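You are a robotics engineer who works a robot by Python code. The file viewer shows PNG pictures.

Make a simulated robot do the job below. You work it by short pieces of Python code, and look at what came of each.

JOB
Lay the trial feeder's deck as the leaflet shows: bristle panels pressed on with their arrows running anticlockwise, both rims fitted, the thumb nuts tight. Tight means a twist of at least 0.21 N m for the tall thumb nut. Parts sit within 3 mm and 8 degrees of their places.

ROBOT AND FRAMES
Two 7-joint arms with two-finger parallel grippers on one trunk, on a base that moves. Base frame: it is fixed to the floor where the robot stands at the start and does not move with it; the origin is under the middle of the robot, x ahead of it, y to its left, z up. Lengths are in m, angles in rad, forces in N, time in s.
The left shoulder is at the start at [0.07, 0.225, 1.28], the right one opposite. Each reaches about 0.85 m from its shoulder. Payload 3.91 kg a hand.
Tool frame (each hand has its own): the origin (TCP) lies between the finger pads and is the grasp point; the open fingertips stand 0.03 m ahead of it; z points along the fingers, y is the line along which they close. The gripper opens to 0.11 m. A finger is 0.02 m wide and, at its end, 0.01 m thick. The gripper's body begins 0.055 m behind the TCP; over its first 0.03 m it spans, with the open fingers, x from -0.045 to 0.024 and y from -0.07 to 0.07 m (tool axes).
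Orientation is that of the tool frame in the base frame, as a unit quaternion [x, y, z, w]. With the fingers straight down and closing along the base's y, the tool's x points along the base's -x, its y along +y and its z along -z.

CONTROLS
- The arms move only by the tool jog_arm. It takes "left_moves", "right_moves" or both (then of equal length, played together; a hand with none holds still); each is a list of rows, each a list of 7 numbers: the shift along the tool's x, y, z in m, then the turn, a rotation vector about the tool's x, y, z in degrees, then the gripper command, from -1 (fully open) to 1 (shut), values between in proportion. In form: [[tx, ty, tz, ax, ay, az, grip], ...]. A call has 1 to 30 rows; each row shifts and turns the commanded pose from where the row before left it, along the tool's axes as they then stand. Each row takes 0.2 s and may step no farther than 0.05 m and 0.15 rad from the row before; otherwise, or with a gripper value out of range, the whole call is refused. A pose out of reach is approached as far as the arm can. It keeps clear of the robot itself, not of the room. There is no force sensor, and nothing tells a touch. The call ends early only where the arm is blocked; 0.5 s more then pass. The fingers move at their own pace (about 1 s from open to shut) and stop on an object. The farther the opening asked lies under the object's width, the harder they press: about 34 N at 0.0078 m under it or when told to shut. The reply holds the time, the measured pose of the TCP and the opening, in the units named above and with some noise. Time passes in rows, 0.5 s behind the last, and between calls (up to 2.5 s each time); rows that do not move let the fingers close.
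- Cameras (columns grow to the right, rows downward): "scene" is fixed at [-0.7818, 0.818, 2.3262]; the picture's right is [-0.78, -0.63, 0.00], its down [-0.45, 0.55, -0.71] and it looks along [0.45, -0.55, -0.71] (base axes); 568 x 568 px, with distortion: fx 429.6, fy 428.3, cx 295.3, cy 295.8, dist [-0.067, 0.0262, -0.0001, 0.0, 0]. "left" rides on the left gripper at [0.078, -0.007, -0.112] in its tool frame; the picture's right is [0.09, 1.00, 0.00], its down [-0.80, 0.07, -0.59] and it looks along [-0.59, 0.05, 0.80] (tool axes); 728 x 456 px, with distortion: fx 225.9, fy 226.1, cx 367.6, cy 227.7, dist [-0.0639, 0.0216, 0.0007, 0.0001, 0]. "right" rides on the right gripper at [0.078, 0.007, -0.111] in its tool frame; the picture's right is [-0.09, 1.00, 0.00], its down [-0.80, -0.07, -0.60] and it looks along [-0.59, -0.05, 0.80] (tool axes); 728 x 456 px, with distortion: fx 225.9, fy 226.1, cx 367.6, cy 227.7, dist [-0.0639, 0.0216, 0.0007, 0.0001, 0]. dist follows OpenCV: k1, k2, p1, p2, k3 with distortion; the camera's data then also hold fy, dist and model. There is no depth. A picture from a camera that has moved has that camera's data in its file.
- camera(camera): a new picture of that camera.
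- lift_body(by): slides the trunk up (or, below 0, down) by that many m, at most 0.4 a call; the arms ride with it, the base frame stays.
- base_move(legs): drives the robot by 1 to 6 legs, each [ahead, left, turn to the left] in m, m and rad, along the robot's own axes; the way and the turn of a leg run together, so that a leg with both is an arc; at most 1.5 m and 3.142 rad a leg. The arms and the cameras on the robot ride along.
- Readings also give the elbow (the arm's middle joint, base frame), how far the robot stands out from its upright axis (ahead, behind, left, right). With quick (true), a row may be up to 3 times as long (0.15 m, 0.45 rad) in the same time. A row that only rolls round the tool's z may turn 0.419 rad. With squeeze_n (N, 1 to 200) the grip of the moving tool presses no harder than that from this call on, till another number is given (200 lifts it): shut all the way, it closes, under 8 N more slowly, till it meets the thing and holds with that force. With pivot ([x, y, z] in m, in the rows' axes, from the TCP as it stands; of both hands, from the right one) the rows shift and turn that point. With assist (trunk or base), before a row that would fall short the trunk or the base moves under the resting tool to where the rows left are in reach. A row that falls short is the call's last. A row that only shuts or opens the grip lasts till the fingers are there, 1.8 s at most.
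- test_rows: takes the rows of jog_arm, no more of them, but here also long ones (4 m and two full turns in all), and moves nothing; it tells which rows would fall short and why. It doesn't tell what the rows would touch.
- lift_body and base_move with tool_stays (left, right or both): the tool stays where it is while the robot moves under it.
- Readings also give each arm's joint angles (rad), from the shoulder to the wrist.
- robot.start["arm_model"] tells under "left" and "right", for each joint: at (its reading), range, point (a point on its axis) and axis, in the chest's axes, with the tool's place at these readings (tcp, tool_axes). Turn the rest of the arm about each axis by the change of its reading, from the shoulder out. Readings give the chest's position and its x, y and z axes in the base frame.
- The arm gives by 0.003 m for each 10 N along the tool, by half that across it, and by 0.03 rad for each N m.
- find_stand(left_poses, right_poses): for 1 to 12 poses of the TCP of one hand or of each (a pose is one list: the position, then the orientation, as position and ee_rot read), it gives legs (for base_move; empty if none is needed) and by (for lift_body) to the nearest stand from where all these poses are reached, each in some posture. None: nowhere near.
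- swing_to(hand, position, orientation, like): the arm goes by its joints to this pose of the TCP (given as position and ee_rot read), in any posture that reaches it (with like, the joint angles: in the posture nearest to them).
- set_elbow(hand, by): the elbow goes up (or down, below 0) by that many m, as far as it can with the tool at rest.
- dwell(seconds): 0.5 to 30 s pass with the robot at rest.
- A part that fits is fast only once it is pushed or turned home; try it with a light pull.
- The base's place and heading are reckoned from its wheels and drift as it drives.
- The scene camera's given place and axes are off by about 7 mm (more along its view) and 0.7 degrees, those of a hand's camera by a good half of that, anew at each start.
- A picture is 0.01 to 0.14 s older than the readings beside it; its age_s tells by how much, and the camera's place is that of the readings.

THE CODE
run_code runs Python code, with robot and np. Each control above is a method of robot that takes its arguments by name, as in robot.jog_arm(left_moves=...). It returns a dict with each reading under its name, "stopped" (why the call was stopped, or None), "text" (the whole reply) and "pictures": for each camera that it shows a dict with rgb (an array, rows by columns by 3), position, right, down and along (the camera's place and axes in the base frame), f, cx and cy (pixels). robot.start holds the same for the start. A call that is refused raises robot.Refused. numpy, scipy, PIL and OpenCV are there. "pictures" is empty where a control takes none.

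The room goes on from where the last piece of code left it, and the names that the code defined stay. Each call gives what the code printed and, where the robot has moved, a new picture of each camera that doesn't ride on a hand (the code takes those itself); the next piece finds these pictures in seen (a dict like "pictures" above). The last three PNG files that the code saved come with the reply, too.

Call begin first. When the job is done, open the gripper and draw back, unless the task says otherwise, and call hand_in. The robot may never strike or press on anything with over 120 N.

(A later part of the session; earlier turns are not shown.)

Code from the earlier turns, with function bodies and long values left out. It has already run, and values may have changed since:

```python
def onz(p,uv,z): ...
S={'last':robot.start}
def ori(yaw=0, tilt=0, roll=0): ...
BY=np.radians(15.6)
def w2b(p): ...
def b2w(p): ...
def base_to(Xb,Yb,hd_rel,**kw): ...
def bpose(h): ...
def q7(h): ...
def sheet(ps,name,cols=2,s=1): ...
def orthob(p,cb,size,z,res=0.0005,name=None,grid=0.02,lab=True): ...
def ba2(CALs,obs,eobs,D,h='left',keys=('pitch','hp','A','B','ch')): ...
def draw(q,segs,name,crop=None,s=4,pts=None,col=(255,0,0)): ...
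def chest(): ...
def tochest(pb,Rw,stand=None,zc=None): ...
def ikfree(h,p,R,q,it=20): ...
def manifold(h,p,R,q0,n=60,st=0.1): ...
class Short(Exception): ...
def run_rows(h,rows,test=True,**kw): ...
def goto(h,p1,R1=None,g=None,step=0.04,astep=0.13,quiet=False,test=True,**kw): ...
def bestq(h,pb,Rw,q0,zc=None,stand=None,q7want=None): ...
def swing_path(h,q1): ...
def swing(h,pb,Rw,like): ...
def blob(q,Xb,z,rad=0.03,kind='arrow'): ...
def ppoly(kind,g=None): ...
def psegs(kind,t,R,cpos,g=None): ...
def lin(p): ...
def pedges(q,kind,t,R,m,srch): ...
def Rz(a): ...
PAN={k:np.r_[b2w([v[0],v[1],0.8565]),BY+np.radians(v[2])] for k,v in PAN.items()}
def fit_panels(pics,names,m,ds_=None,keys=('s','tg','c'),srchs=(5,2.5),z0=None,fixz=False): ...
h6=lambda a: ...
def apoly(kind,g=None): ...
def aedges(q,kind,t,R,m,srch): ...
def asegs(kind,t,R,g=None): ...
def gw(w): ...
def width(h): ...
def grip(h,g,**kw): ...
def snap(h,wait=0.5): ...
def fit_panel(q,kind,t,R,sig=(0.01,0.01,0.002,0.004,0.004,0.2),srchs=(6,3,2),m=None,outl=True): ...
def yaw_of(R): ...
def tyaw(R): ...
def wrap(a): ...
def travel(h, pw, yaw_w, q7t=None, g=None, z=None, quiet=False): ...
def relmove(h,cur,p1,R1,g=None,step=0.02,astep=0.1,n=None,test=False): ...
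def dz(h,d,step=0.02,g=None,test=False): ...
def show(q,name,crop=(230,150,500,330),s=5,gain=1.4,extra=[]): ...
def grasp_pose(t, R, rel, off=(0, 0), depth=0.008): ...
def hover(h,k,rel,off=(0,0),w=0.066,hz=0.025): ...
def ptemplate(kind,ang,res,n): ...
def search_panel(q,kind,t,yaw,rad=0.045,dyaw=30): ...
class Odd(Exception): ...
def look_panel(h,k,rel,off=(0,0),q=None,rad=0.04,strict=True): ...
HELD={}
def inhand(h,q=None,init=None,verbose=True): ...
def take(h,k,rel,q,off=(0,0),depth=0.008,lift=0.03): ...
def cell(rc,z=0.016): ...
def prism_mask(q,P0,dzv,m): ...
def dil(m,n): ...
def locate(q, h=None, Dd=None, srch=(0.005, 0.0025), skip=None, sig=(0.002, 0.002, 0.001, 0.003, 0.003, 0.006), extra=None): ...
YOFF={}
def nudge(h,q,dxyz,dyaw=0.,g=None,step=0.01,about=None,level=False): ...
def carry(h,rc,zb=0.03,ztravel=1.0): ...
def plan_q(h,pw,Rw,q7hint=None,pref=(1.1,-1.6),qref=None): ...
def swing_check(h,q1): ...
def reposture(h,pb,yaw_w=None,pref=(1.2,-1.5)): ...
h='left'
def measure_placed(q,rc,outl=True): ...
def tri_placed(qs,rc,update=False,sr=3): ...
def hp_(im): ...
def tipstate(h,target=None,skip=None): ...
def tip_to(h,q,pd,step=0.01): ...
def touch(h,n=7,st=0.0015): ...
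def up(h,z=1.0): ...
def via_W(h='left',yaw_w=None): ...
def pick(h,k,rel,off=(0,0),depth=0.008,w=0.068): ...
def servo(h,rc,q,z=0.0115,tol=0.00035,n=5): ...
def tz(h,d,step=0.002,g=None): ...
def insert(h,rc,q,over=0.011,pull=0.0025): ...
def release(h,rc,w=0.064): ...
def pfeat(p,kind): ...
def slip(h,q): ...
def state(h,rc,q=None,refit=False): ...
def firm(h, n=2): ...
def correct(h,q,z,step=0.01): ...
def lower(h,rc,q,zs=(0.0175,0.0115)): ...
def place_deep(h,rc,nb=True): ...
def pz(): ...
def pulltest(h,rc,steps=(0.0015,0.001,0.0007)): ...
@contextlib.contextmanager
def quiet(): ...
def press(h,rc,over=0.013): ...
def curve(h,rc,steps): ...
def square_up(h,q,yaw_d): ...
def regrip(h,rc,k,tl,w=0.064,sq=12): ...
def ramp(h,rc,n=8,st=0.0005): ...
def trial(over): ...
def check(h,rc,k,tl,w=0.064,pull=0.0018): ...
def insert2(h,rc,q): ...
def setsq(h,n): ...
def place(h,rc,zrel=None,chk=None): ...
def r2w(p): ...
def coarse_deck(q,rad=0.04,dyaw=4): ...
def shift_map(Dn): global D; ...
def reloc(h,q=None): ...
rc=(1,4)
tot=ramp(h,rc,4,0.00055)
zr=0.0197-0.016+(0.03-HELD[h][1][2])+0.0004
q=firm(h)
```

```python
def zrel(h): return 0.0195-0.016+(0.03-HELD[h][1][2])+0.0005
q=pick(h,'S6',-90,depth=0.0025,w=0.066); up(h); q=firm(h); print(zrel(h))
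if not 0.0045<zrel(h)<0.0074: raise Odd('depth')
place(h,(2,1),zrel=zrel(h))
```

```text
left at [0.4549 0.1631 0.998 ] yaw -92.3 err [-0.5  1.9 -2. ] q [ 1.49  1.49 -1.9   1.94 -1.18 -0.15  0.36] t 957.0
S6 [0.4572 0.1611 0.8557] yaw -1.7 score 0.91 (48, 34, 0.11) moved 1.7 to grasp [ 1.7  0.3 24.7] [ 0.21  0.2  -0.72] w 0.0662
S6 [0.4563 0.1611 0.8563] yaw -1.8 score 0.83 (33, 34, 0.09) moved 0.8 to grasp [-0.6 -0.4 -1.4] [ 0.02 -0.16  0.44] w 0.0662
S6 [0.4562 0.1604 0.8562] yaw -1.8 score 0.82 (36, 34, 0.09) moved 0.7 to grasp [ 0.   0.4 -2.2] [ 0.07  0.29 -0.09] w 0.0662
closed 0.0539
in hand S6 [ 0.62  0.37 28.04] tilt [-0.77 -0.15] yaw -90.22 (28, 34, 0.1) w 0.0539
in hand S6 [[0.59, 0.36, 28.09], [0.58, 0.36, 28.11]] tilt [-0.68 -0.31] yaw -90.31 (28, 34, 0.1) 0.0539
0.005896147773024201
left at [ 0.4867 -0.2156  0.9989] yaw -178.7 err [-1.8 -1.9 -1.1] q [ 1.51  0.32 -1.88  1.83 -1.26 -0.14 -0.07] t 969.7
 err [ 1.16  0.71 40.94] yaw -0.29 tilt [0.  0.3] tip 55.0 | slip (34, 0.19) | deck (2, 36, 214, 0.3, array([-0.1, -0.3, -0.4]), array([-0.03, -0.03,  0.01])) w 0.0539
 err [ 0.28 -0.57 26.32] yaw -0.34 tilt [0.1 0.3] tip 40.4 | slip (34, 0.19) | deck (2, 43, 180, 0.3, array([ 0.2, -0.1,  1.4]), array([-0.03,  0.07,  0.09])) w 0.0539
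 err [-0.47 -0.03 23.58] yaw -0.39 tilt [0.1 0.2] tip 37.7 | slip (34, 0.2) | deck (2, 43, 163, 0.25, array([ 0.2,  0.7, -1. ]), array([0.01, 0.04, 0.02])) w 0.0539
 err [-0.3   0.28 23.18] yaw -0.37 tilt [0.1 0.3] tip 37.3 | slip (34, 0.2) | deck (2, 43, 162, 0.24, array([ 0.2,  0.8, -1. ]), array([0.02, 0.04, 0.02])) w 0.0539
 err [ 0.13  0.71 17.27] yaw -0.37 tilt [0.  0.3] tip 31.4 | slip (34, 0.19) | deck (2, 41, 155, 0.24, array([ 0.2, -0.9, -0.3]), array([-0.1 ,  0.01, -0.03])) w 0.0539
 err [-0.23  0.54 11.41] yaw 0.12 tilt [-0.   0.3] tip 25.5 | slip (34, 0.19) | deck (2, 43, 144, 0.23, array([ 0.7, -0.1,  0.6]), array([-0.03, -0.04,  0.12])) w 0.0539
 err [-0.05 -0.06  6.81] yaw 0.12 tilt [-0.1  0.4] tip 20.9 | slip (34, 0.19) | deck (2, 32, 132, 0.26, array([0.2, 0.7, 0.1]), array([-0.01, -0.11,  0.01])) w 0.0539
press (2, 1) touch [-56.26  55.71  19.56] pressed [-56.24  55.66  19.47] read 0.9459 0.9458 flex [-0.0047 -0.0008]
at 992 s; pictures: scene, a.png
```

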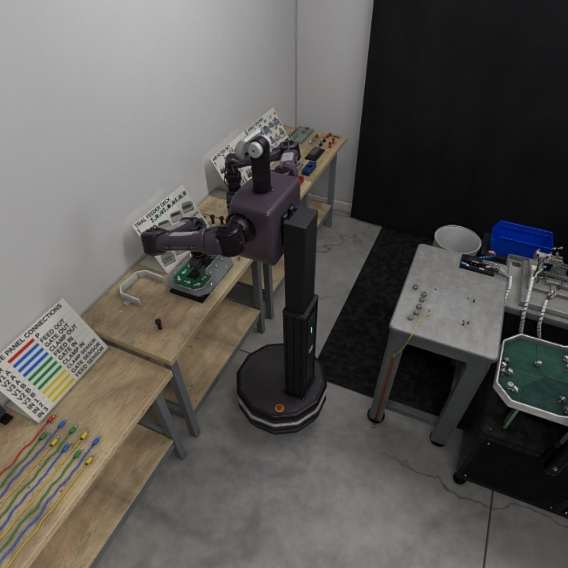

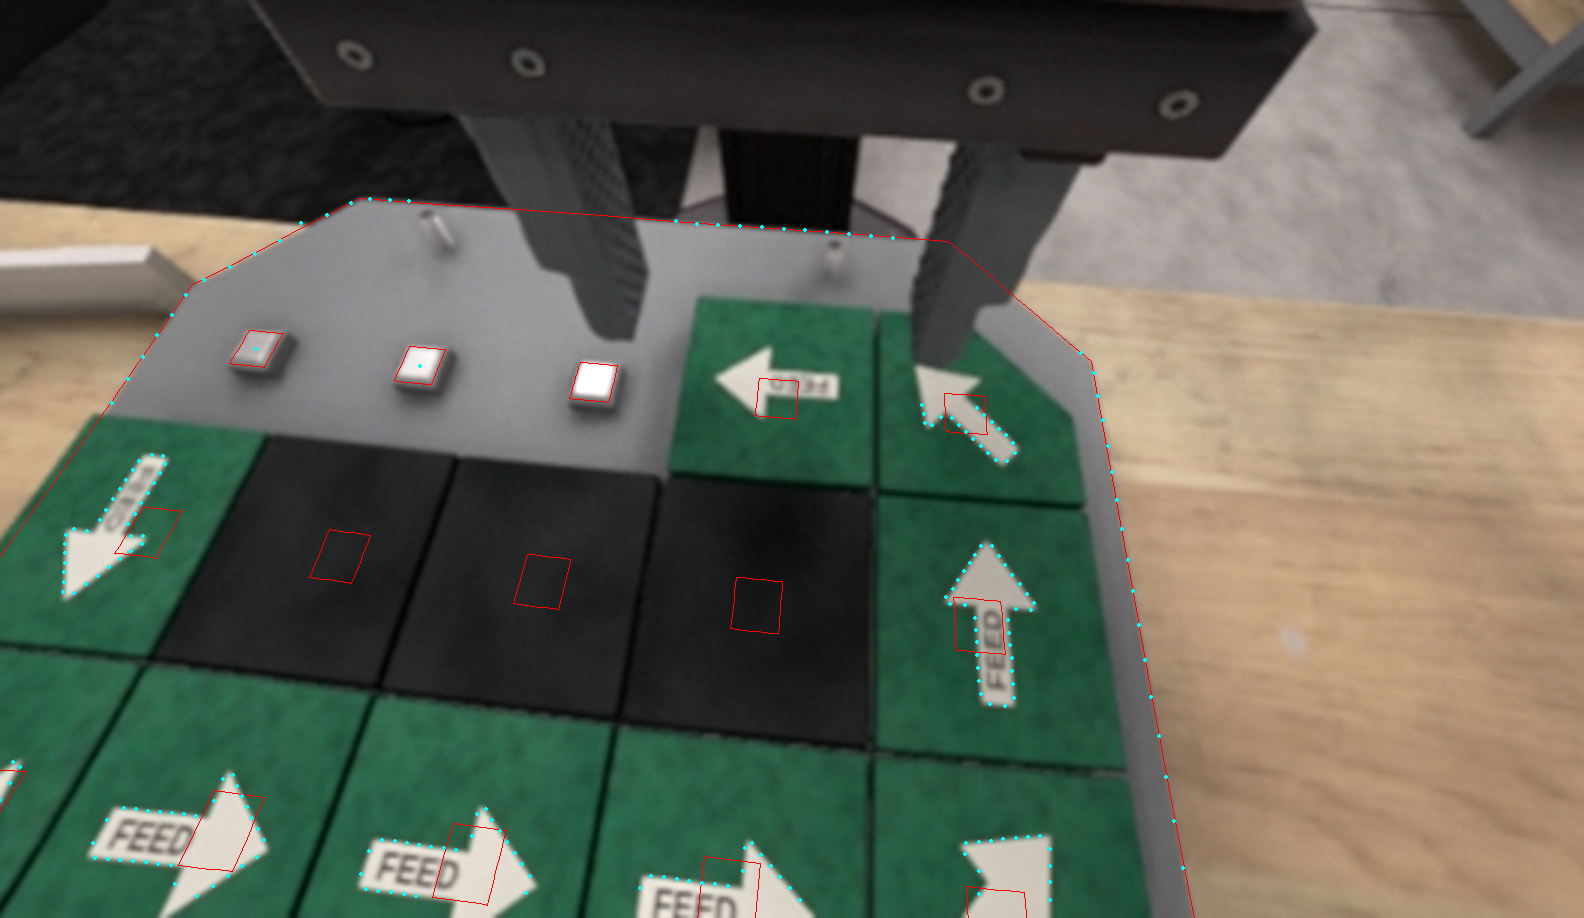

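```python
up(h,1.04); travel(h,r2w([0.42,0.22,1.04]),S['last']['robot x, y, heading'][2]-np.pi)
goto('right',r2w([0.27,-0.50,1.10]),ori(np.degrees(S['last']['robot x, y, heading'][2])-20))
r=base_to(0.10,-0.71,0); print(bpose('left')[0],bpose('right')[0],r['stands out'])
travel(h,b2w([0.54,-0.33,1.02]),BY-np.pi); q=reloc(h)
RV=[q]
for pb,yw in [([0.53,-0.56,1.02],-180),([0.53,-0.60,1.02],-90),([0.56,-0.64,1.02],-5)]:
    travel(h,b2w(pb),BY+np.radians(yw),g=-1); RV.append(snap(h))
sheet(RV,'a.png')
orthob(RV[2],(0.60,-0.64),(0.36,0.46),0.856,0.0004,name='b.png')
```

```text
left at [ 0.5209 -0.0286  1.0387] yaw -179.5 err [-1.1 -2.2 -1.3] q [ 1.75  0.88 -2.07  1.97 -1.19 -0.03 -0.51] t 994.2
right at [ 0.3777 -0.7482  1.0999] yaw -19.3 err [-2.7 -0.2 -0.1] q [ 1.21  1.95 -1.38  2.06 -1.38  0.05  2.05] w 0.1096 t 995.7
base [ 0.1021 -0.7209] 0.32822670463688747 None
[ 0.5197 -0.5     1.0407] [ 0.3721 -1.2196  1.1022] [0.523, 0.265, 0.522, 0.57]
left at [ 0.5395 -0.3311  1.0195] yaw -179.9 err [-0.5 -1.1 -0.5] q [ 1.82  1.21 -2.2   1.76 -1.16  0.01 -1.05] t 1001.6
(0, 43, 306, 0.12, array([ 0.1,  0.2, -0.1]), array([ 0.07, -0.12,  0.15]))
deck [ 0.5455 -0.2727  0.8969] 1.33 shift [-0.7 -3.9  0. ] 0.15
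left at [ 0.5308 -0.5601  1.0189] yaw -179.7 err [ 0.8 -0.1 -1.1] q [ 1.69  0.67 -2.04  1.91 -1.17 -0.05 -0.36] t 1003.9
left at [ 0.5292 -0.5989  1.0206] yaw -89.8 err [-0.8  1.1  0.6] q [ 1.56  0.6  -1.87  1.87 -1.27 -0.11  1.25] t 1007.3
left at [ 0.5616 -0.6403  1.0204] yaw -4.8 err [ 1.6 -0.3  0.4] q [ 1.51  0.44 -1.81  1.67 -1.31 -0.09  2.71] t 1011.2
at 1012 s; pictures: scene, a.png, b.png
```

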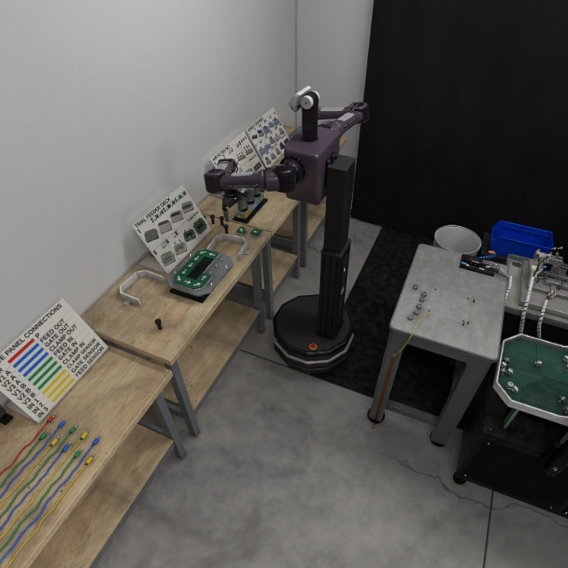

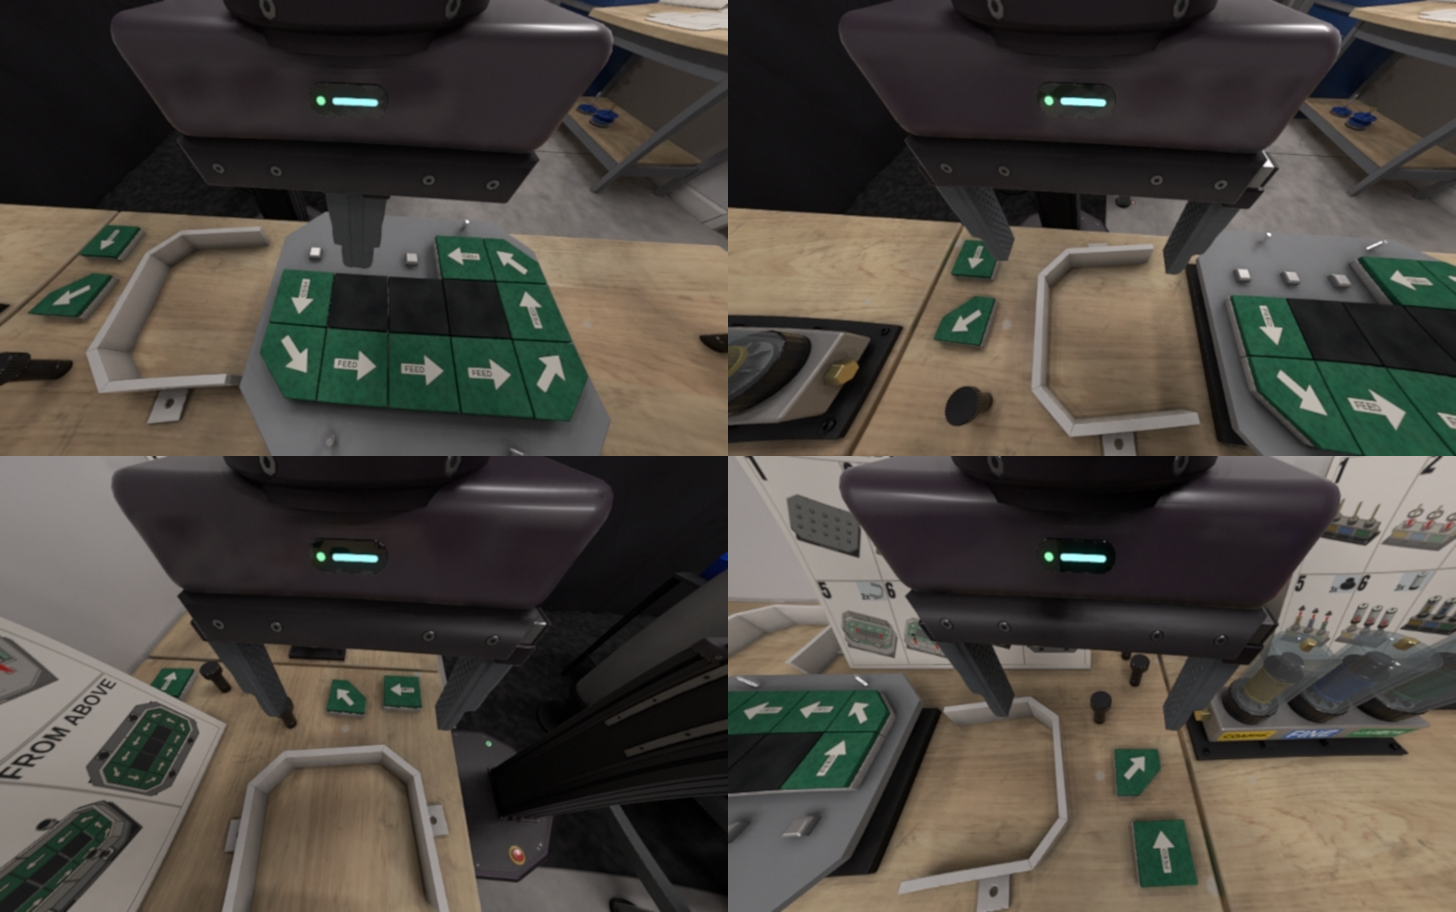

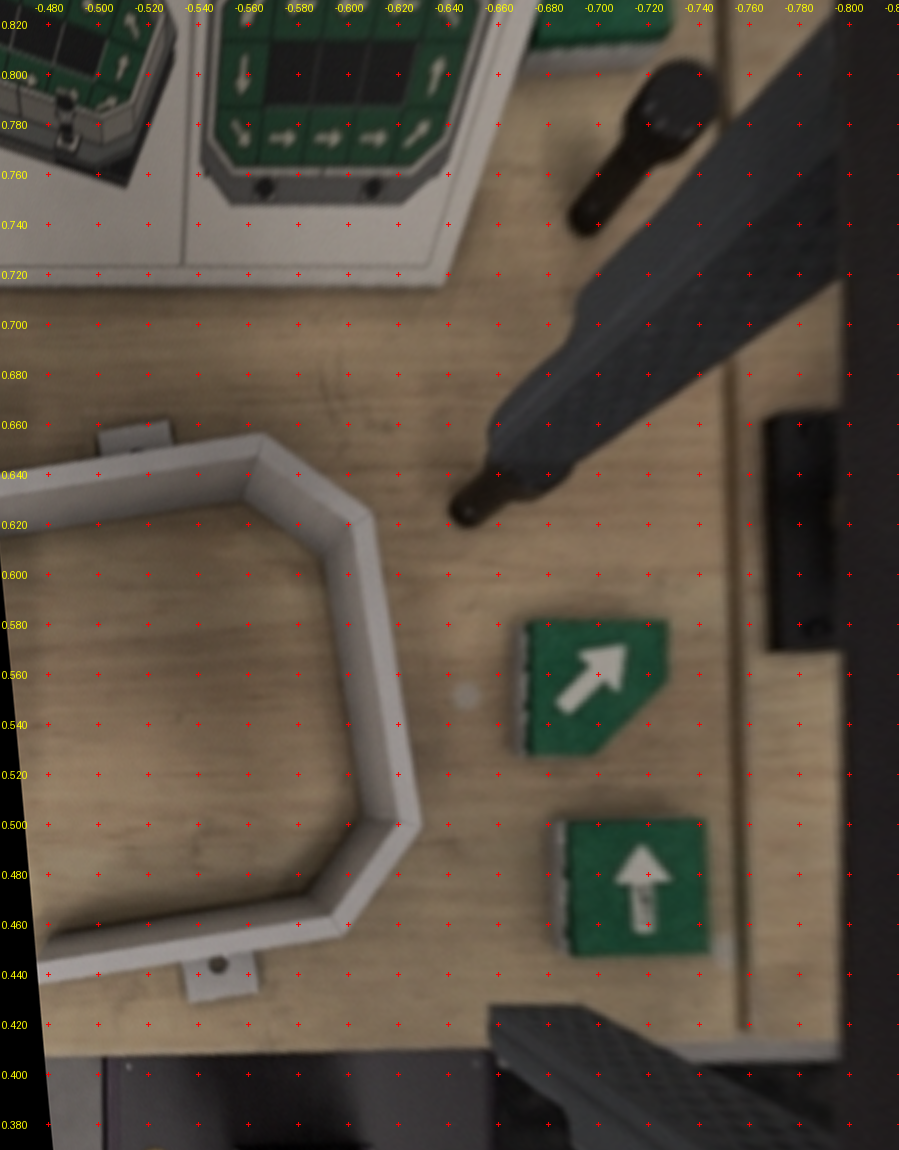

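```python
PAN['C4']=np.r_[b2w([0.555,-0.701,0.856]),BY]; PAN['S8']=np.r_[b2w([0.475,-0.717,0.856]),BY+0.02]
for k in ('C4','S8'): look_panel(h,k,0,q=RV[3])
q=pick(h,'C4',180,(0.013,0),w=0.066); show(q,'b.png'); up(h); q=firm(h); place(h,(2,4))
```

```text
C4 [ 0.5555 -0.7019  0.8552] yaw -0.0 score 0.93 (43, 34, 0.14) moved 1.0 to grasp [ -0.1 -62.7 134.4] [ 0.15 -0.09 -4.9 ] w 0.1095
S8 [ 0.4753 -0.718   0.8556] yaw 1.6 score 0.96 (48, 34, 0.14) moved 1.0 to grasp [ 78.5 -85.6 134.2] [ 0.15 -0.09 -6.52] w 0.1095
left at [ 0.5687 -0.7017  1.0193] yaw 179.6 err [ 0.1  0.2 -1.2] q [ 1.81  0.11 -2.22  1.6  -0.94  0.21 -0.09] t 1016.8
C4 [ 0.5547 -0.7022  0.8558] yaw -0.0 score 0.90 (43, 34, 0.09) moved 0.8 to grasp [ 1.1 -2.1 26.1] [-0.13  0.15  0.23] w 0.0664
C4 [ 0.5554 -0.7017  0.8566] yaw -0.1 score 0.75 (32, 34, 0.08) moved 0.8 to grasp [-0.4  1.3 -8.6] [ 0.26 -0.03 -0.18] w 0.0664
C4 [ 0.5548 -0.7017  0.8564] yaw -0.0 score 0.76 (31, 34, 0.08) moved 0.6 to grasp [ 0.1 -0.5 -8.5] [-0.13 -0.33  0.19] w 0.0664
closed 0.0541
in hand C4 [-12.57   0.1   21.08] tilt [0.57 0.17] yaw -179.74 (20, 34, 0.09) w 0.0541
in hand C4 [[-12.48, 0.09, 20.95], [-12.44, 0.09, 20.89]] tilt [0.32 0.26] yaw -179.67 (18, 34, 0.1) 0.0541
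left at [ 0.5078 -0.3885  1.0048] yaw -178.8 err [ 3.3 -2.9  4.8] q [ 1.7   1.19 -2.13  1.92 -1.13 -0.11 -0.86] t 1028.0
 err [-1.52  1.62 38.58] yaw -0.11 tilt [-0.   0.1] tip 45.5 | slip (34, 0.14) | deck (1, 26, 201, 0.18, array([-0.2, -0.3,  0.9]), array([-0.06, -0.16,  0.09])) w 0.0541
 err [-0.27 -0.01 26.54] yaw 0.37 tilt [-0.2  0.2] tip 33.4 | slip (34, 0.14) | deck (1, 24, 178, 0.17, array([-0.1,  0.8, -0.9]), array([ 0.03, -0.18,  0.03])) w 0.0541
 err [ 0.71  0.55 23.87] yaw -0.13 tilt [-0.3  0.1] tip 30.7 | slip (34, 0.14) | deck (1, 23, 183, 0.17, array([ 0.2, -0.1, -0.1]), array([-0.04, -0.08,  0.17])) w 0.0541
 err [-0.09  0.14 22.8 ] yaw -0.14 tilt [-0.3  0.2] tip 29.7 | slip (34, 0.14) | deck (1, 23, 175, 0.18, array([-0.5,  0.4,  0.1]), array([-0.01, -0.1 ,  0.13])) w 0.0541
 err [ 0.04  0.48 17.5 ] yaw -0.14 tilt [-0.2  0.2] tip 24.4 | slip (34, 0.14) | deck (1, 19, 167, 0.17, array([-1.4,  0.3, -1.2]), array([ 0.01, -0.17,  0.11])) w 0.0541
 err [-0.57  0.71 11.42] yaw -0.15 tilt [-0.2  0.2] tip 18.3 | slip (34, 0.14) | deck (1, 23, 151, 0.2, array([-0.7,  0.8, -0.1]), array([-0.11,  0.02, -0.01])) w 0.0541
 err [-0.   -0.22 11.53] yaw -0.15 tilt [-0.1  0.2] tip 18.4 | slip (34, 0.14) | deck (1, 22, 151, 0.18, array([-0.7, -0.4,  0.2]), array([-0.09,  0.01,  0.1 ])) w 0.0541
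 err [-0.59 -0.25  4.88] yaw -0.15 tilt [-0.1  0.2] tip 11.8 | slip (34, 0.14) | deck (1, 21, 145, 0.2, array([-0.8, -1.2,  0.1]), array([ 0.05, -0.02,  0.06])) w 0.0541
 err [-0.26  0.11  1.25] yaw -0.17 tilt [0.2 0.1] tip 8.2 | slip (34, 0.14) | deck (1, 21, 140, 0.19, array([0.2, 0. , 0.9]), array([-0.02, -0.  ,  0.08])) w 0.0541
press (2, 4) touch [ -55.61 -112.12   19.73] pressed [ -55.6  -112.17   19.56] read 0.9453 0.9452 flex [-0.0035 -0.0029]
at 1053 s; pictures: scene, b.png, a.png
```

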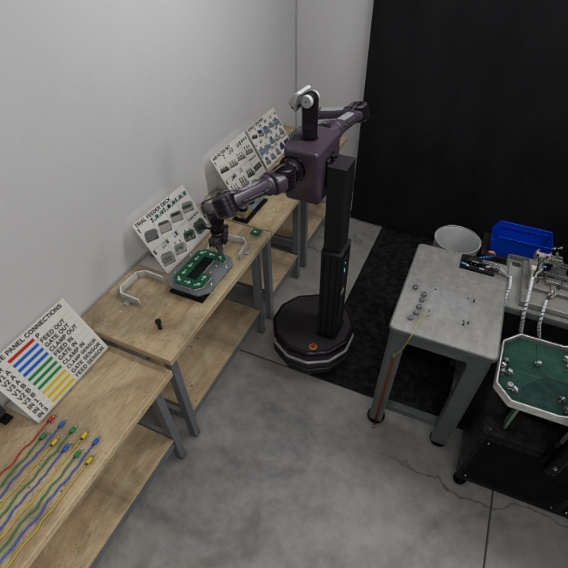

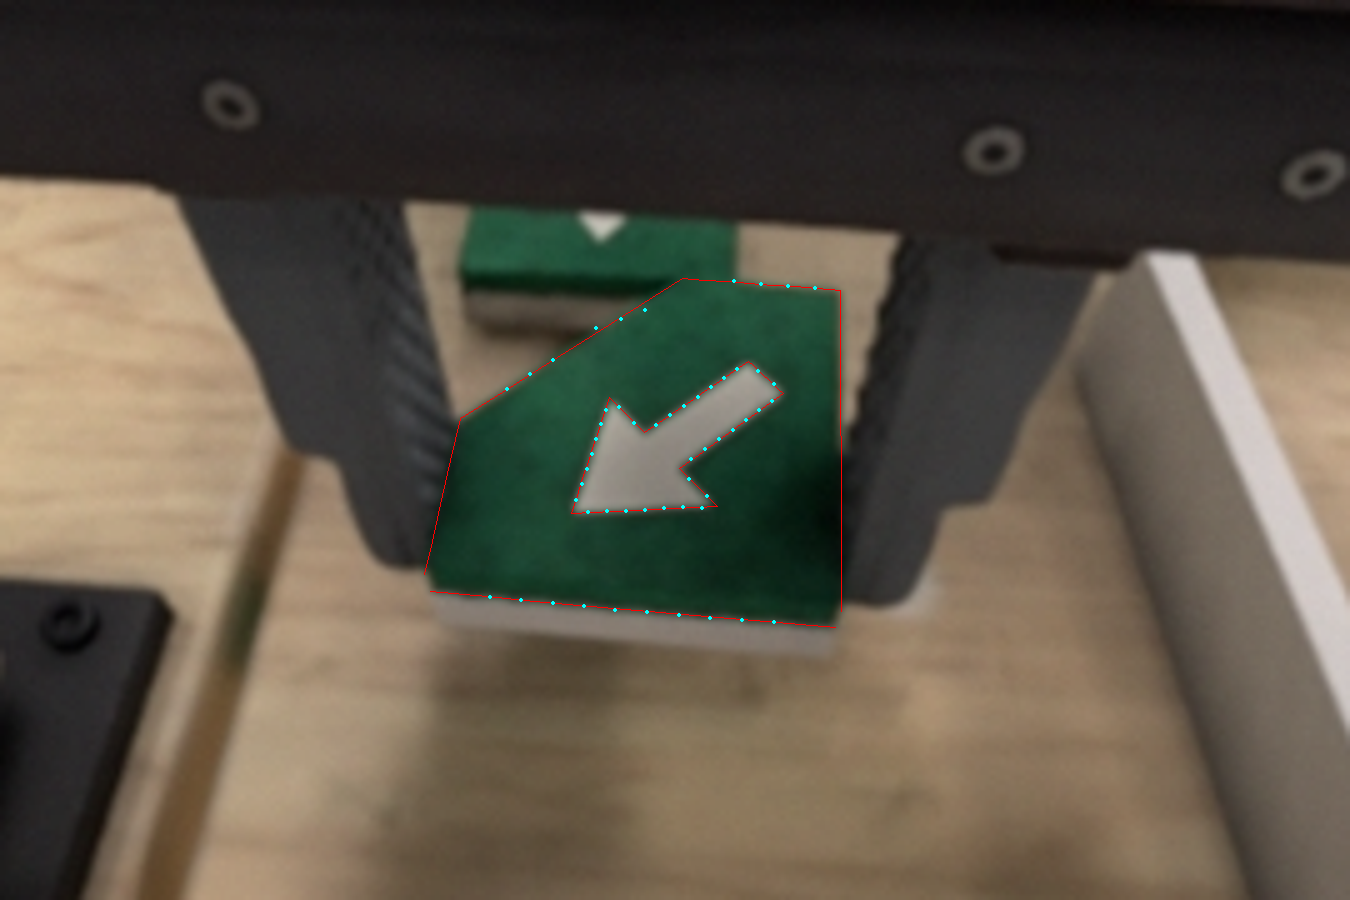

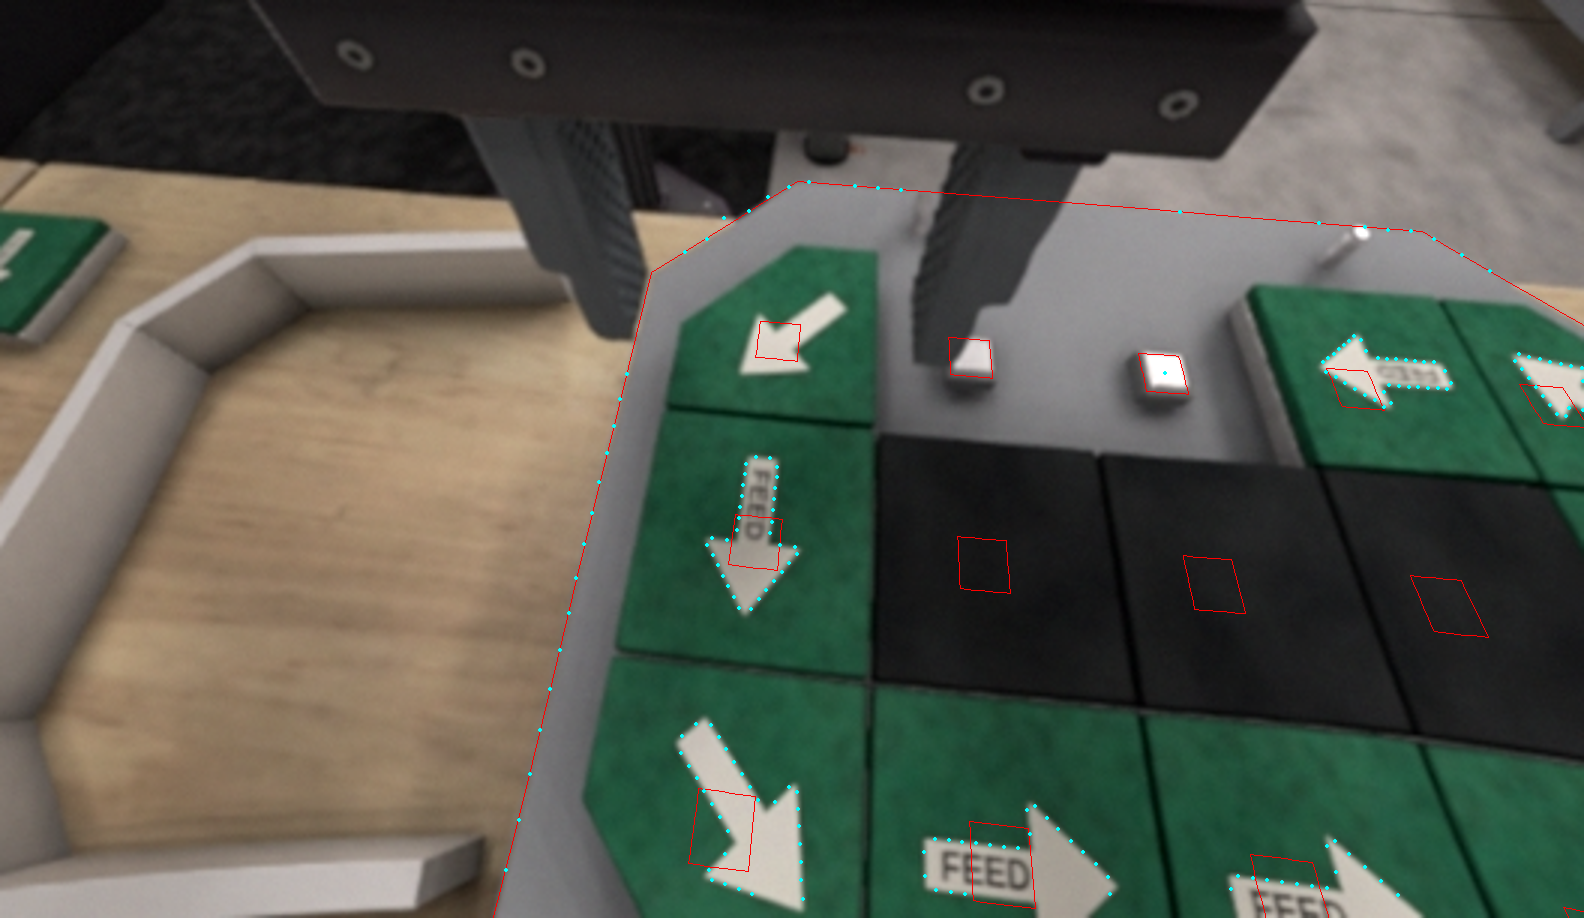

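```python
q=pick(h,'S8',-90,depth=0.0025,w=0.066); up(h); q=firm(h); print(zrel(h))
if not 0.0045<zrel(h)<0.0074: raise Odd('depth')
place(h,(2,2),zrel=zrel(h))
```

```text
left at [ 0.4729 -0.7182  0.9994] yaw -88.6 err [-2.4 -0.3 -1.8] q [ 1.45  0.23 -1.86  1.78 -1.28 -0.19  1.57] t 1056.4
S8 [ 0.4751 -0.7184  0.8566] yaw 1.5 score 0.91 (48, 34, 0.09) moved 0.5 to grasp [-2.5 -1.2 25.4] [-0.02 -0.24  0.19] w 0.0663
S8 [ 0.4762 -0.7183  0.8552] yaw 1.7 score 0.82 (32, 34, 0.1) moved 1.1 to grasp [ 0.5 -0.2 -3. ] [0.1  0.15 0.05] w 0.0663
closed 0.0538
in hand S8 [ 0.34  0.38 26.86] tilt [-0.36 -0.36] yaw -90.62 (28, 34, 0.09) w 0.0538
in hand S8 [[0.34, 0.4, 26.87], [0.36, 0.41, 26.83]] tilt [-0.45 -0.49] yaw -90.70 (28, 34, 0.09) 0.0538
0.007148293374812192
left at [ 0.4865 -0.2742  0.9953] yaw -179.0 err [-2.7 -0.6 -4.7] q [ 1.79  1.44 -2.2   1.78 -1.16 -0.05 -1.23] t 1068.3
 err [-1.36  1.08 42.22] yaw -0.17 tilt [0.1 0.2] tip 55.1 | slip (34, 0.18) | deck (0, 15, 234, 0.12, array([0.8, 0.6, 0.5]), array([ 0.06, -0.11,  0.13])) w 0.0538
 err [-0.07 -0.08 26.98] yaw -0.17 tilt [0.1 0.1] tip 39.8 | slip (34, 0.18) | deck (0, 12, 218, 0.14, array([0.2, 0.4, 0.6]), array([-0.02, -0.17,  0.06])) w 0.0538
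 err [ 0.26  0.43 23.6 ] yaw -0.19 tilt [0.1 0.2] tip 36.5 | slip (34, 0.18) | deck (0, 21, 213, 0.15, array([-1.3,  0.6,  0.2]), array([ 0.07, -0.05,  0.02])) w 0.0538
 err [ 0.34  0.46 23.67] yaw -0.18 tilt [0.2 0.2] tip 36.5 | slip (34, 0.18) | deck (0, 21, 213, 0.14, array([-1.3,  0.7,  0.2]), array([ 0.06, -0.05,  0.02])) w 0.0538
 err [ 0.31  0.46 23.64] yaw -0.18 tilt [0.2 0.2] tip 36.5 | slip (34, 0.18) | deck (0, 21, 213, 0.14, array([-1.3,  0.6,  0.3]), array([ 0.07, -0.04,  0.02])) w 0.0538
 err [ 0.02 -0.59 22.53] yaw -0.19 tilt [0.1 0.1] tip 35.4 | slip (34, 0.18) | deck (0, 21, 210, 0.14, array([ 0.8,  1. , -0.2]), array([-0.09, -0.08,  0.08])) w 0.0538
 err [-0.09  0.74 23.47] yaw 0.32 tilt [0.1 0.1] tip 36.3 | slip (34, 0.18) | deck (0, 20, 211, 0.14, array([ 1.2,  0.4, -0.3]), array([-0.1 , -0.1 ,  0.11])) w 0.0538
Traceback (most recent call last):
  File "code78", line 4, in <module>
    place(h,(2,2),zrel=zrel(h))
    ~~~~~^^^^^^^^^^^^^^^^^^^^^^
  File "code65", line 5, in place
    q=carry(h,rc,zb=0.04); q=servo(h,rc,q,z=0.0235,tol=0.0004); q=lower(h,rc,q); q=servo(h,rc,q,tol=0.0006)
                             ~~~~~^^^^^^^^^^^^^^^^^^^^^^^^^^^^
  File "code48", line 7, in servo
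    if np.abs(q['e'][:2]).max()>0.0007: S['q']=q; raise Odd('servo')
                                                  ^^^^^^^^^^^^^^^^^^
Odd: servo
at 1075 s; pictures: scene
```

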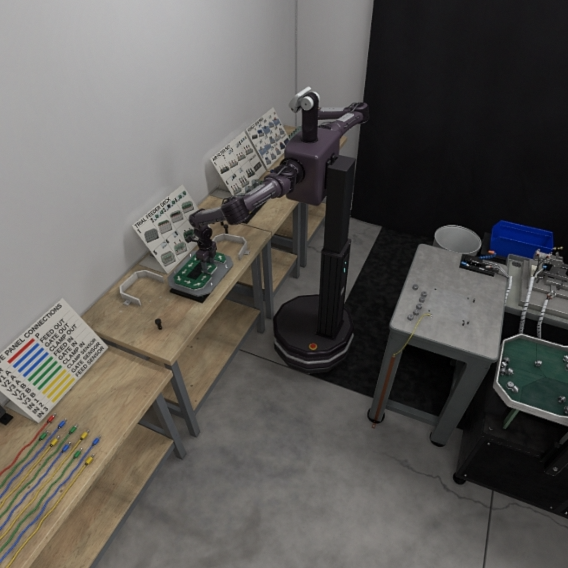

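```python
def finish(h,rc,q,zr):
    q=servo(h,rc,q,z=0.0235,tol=0.00045,n=9); q=lower(h,rc,q); q=servo(h,rc,q,tol=0.0006,n=9)
    tz(h,q['e'][2]-zr); q=state(h,rc)
    if q['e'][2]>zr+0.0018 or q['slip'][1]>0.6: raise Odd('not entering')
    release(h,rc); dz(h,0.006); q=snap(h); measure_placed(q,rc,outl=False); show(q,'a.png',crop=(100,150,628,456),s=3)
    press(h,rc,0.016)
finish(h,(2,2),S['q'],0.0066)
```

```text
err [ 0.5   0.07 23.37] yaw 0.30 tilt [0.1 0.2] tip 36.2 | slip (34, 0.18) | deck (0, 21, 212, 0.15, array([0.5, 0.2, 0.4]), array([-0.03, -0.15,  0.02])) w 0.0538
 err [ 0.38 -0.62 24.2 ] yaw -0.21 tilt [0.  0.2] tip 37.1 | slip (34, 0.18) | deck (0, 20, 216, 0.14, array([-0. ,  0.5,  0.2]), array([ 0.07, -0.04,  0.01])) w 0.0538
 err [ 0.19  0.65 24.08] yaw -0.20 tilt [0.  0.1] tip 36.9 | slip (34, 0.18) | deck (0, 20, 213, 0.14, array([ 0.4, -0.6,  0.6]), array([-0.02, -0.15,  0.05])) w 0.0538
 err [-0.11 -0.34 23.95] yaw -0.20 tilt [0.  0.1] tip 36.8 | slip (34, 0.18) | deck (0, 21, 210, 0.14, array([0.4, 1.3, 0.1]), array([-0.01, -0.13,  0.11])) w 0.0538
 err [-0.4  -0.32 16.49] yaw -0.20 tilt [0.  0.2] tip 29.3 | slip (34, 0.18) | deck (0, 20, 202, 0.16, array([ 0.2,  0.8, -0.6]), array([ 0.07, -0.14,  0.15])) w 0.0538
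 err [-0.49 -0.56 11.23] yaw -0.22 tilt [0.  0.2] tip 24.1 | slip (34, 0.18) | deck (0, 20, 192, 0.18, array([-0.3,  0.2,  0.6]), array([ 0.01, -0.05,  0.07])) w 0.0538
 err [-0.61  0.12  6.51] yaw -0.23 tilt [0.1 0.2] tip 19.4 | slip (34, 0.18) | deck (0, 13, 187, 0.18, array([0.9, 0.8, 0.5]), array([ 0.02, -0.08, -0.02])) w 0.0538
(2, 2) S8 off [-0.55  0.08 17.45] yaw -0.24 tilt [ 0.1 -0. ] (0, 34, 0.09) (0, 26, 230, 0.12, array([-0.7,  0.5,  1.4]), array([-0.01, -0.11,  0.05]))
press (2, 2) touch [-55.59   0.32  19.46] pressed [-55.59   0.28  19.34] read 0.9471 0.947 flex [-0.0034 -0.0034]
at 1096 s; pictures: scene, a.png
```

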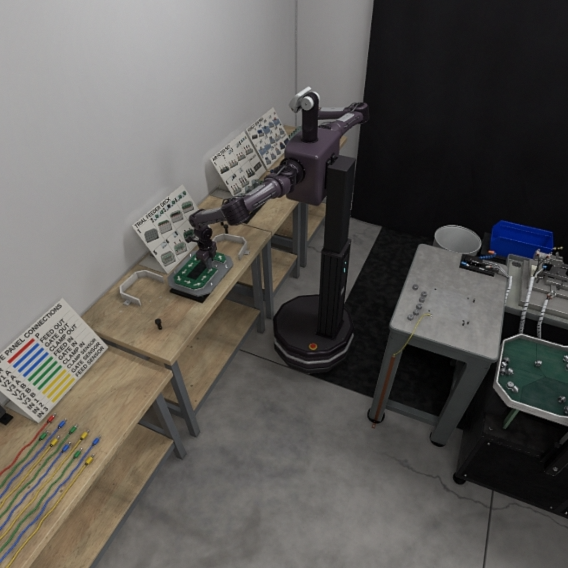

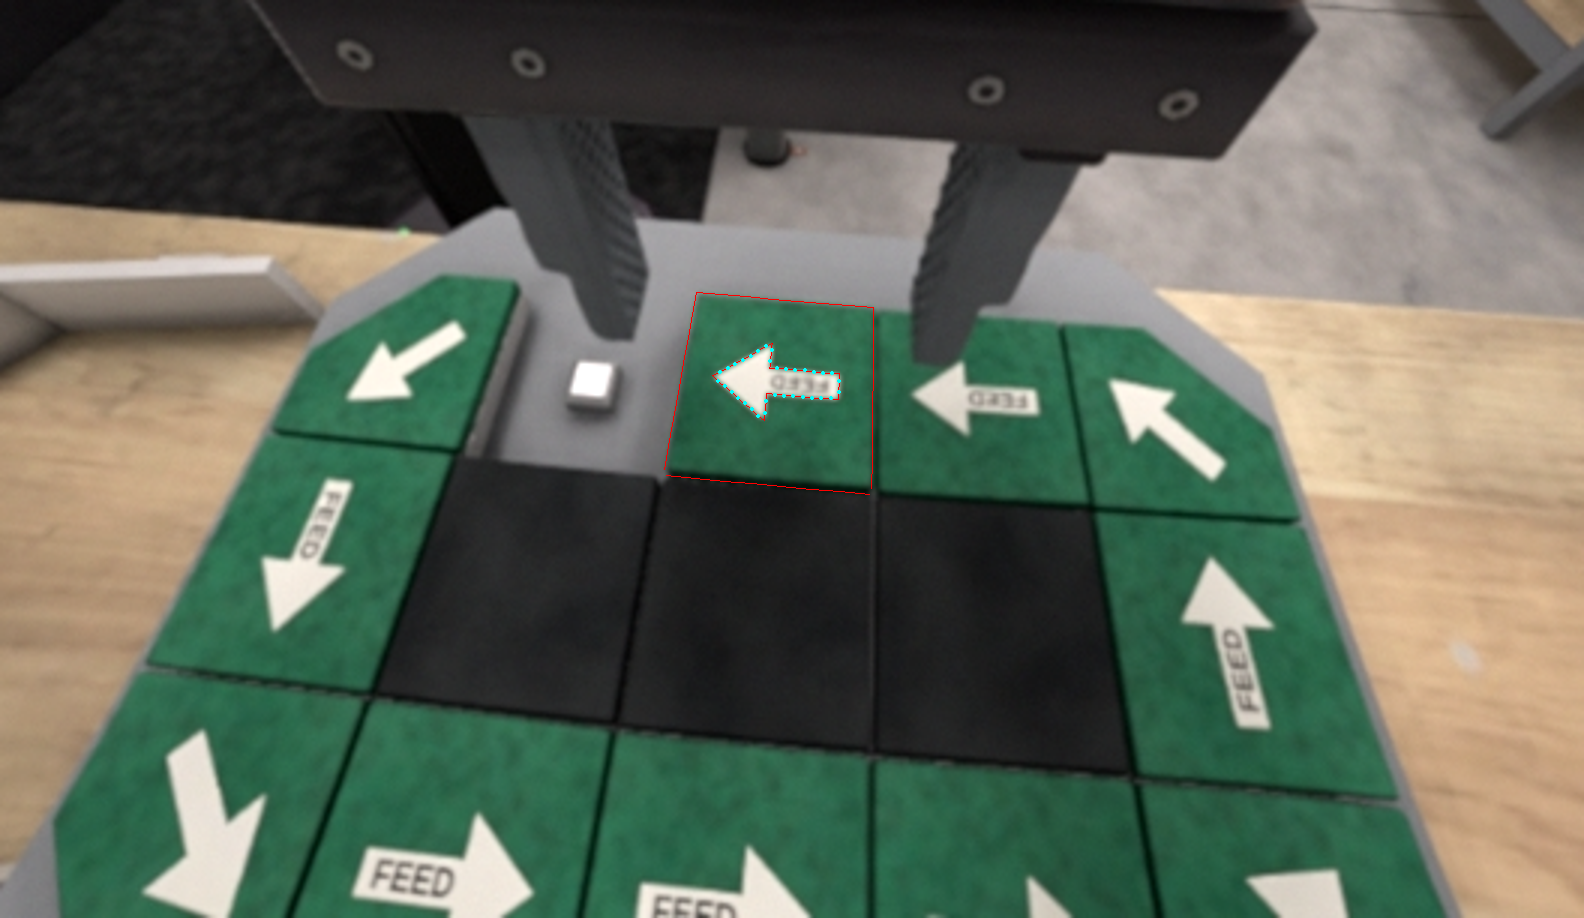

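```python
s0=seen['scene']
print('legs',w2b(onz(s0,[(375,421),(438,444)],0)))
for z in (0.75,0.85,0.95): print(z,w2b(onz(s0,[(421,245),(389,330),(498,362)],z))[:,:2].tolist())
print('curtain',w2b(onz(s0,[(352,216),(420,236)],0)))
up(h,1.05); travel(h,r2w([0.42,0.25,1.06]),S['last']['robot x, y, heading'][2]-np.pi/2,g=-1)
print(w2b(S['last']['right_elbow']),bpose('right')[0])
```

```text
legs [[-0.462  -0.3519  0.    ]
 [-0.8386 -0.3525  0.    ]]
0.75 [[-0.4150826956887885, -1.1339996424042016], [-0.41039995844634464, -0.4113369124549818], [-0.9198735007719665, -0.42238645399769753]]
0.85 [[-0.4225653365827317, -0.998730759153237], [-0.4181796896360907, -0.321916445010972], [-0.895330332435915, -0.33226496247408416]]
0.95 [[-0.43004797747667495, -0.8634618759022727], [-0.42595942082583677, -0.23249597756696247], [-0.8707871640998636, -0.2421434709504706]]
curtain [[ 0.3333 -2.3247  0.    ]
 [-0.3238 -2.2751 -0.    ]]
left at [ 0.5232 -0.4693  1.059 ] yaw -89.8 err [ 2.5 -0.8 -1. ] q [ 1.67  1.01 -1.91  1.99 -1.31 -0.06  0.96] t 1100.6
[ 0.0788 -1.2317  1.4162] [ 0.373  -1.2191  1.1031]
at 1101 s; pictures: scene
```

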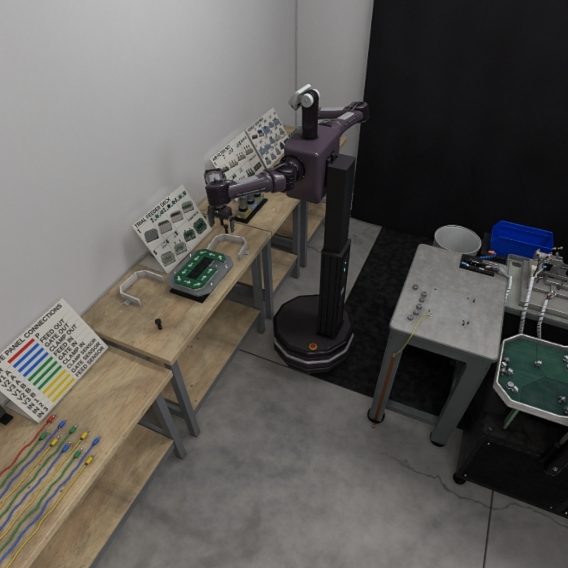

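```python
r=base_to(0.125,-0.68,-35); print(bpose('left')[0],bpose('right')[0])
travel(h,b2w([0.56,-0.42,1.03]),BY+np.radians(90)); q=reloc(h)
BV=[]
for pb,yw in [([0.62,-0.66,1.06],-20),([0.71,-0.70,1.07],-10)]:
    travel(h,b2w(pb),BY+np.radians(yw),g=-1); BV.append(snap(h))
for i,n in enumerate('ab'): draw(BV[i],[],n+'.png',None,2)
```

```text
base [ 0.125  -0.6774] -34.450311459804084 None
[ 0.6149 -0.7092  1.0591] [ 0.0665 -1.2416  1.1008]
left at [ 0.5617 -0.4176  1.031 ] yaw 89.8 err [1.7 2.4 1. ] q [ 1.49  2.07 -1.89  2.22 -1.23 -0.2  -2.44] t 1107.8
(1, 33, 135, 0.21, array([-0.2,  0.3, -0.1]), array([ 0.06,  0.03, -0.17]))
deck [ 0.5454 -0.2724  0.8969] 1.65 shift [-0.1  0.3  0. ] 0.33
left at [ 0.6202 -0.663   1.0601] yaw -20.0 err [ 0.2 -3.   0.1] q [ 1.57  1.16 -1.78  2.04 -1.38 -0.1   2.68] t 1116.4
left at [ 0.7106 -0.6991  1.0715] yaw -10.3 err [0.6 0.9 1.5] q [ 1.76  0.95 -1.98  1.66 -1.31  0.09  2.68] t 1118.0
at 1119 s; pictures: scene, a.png, b.png
```

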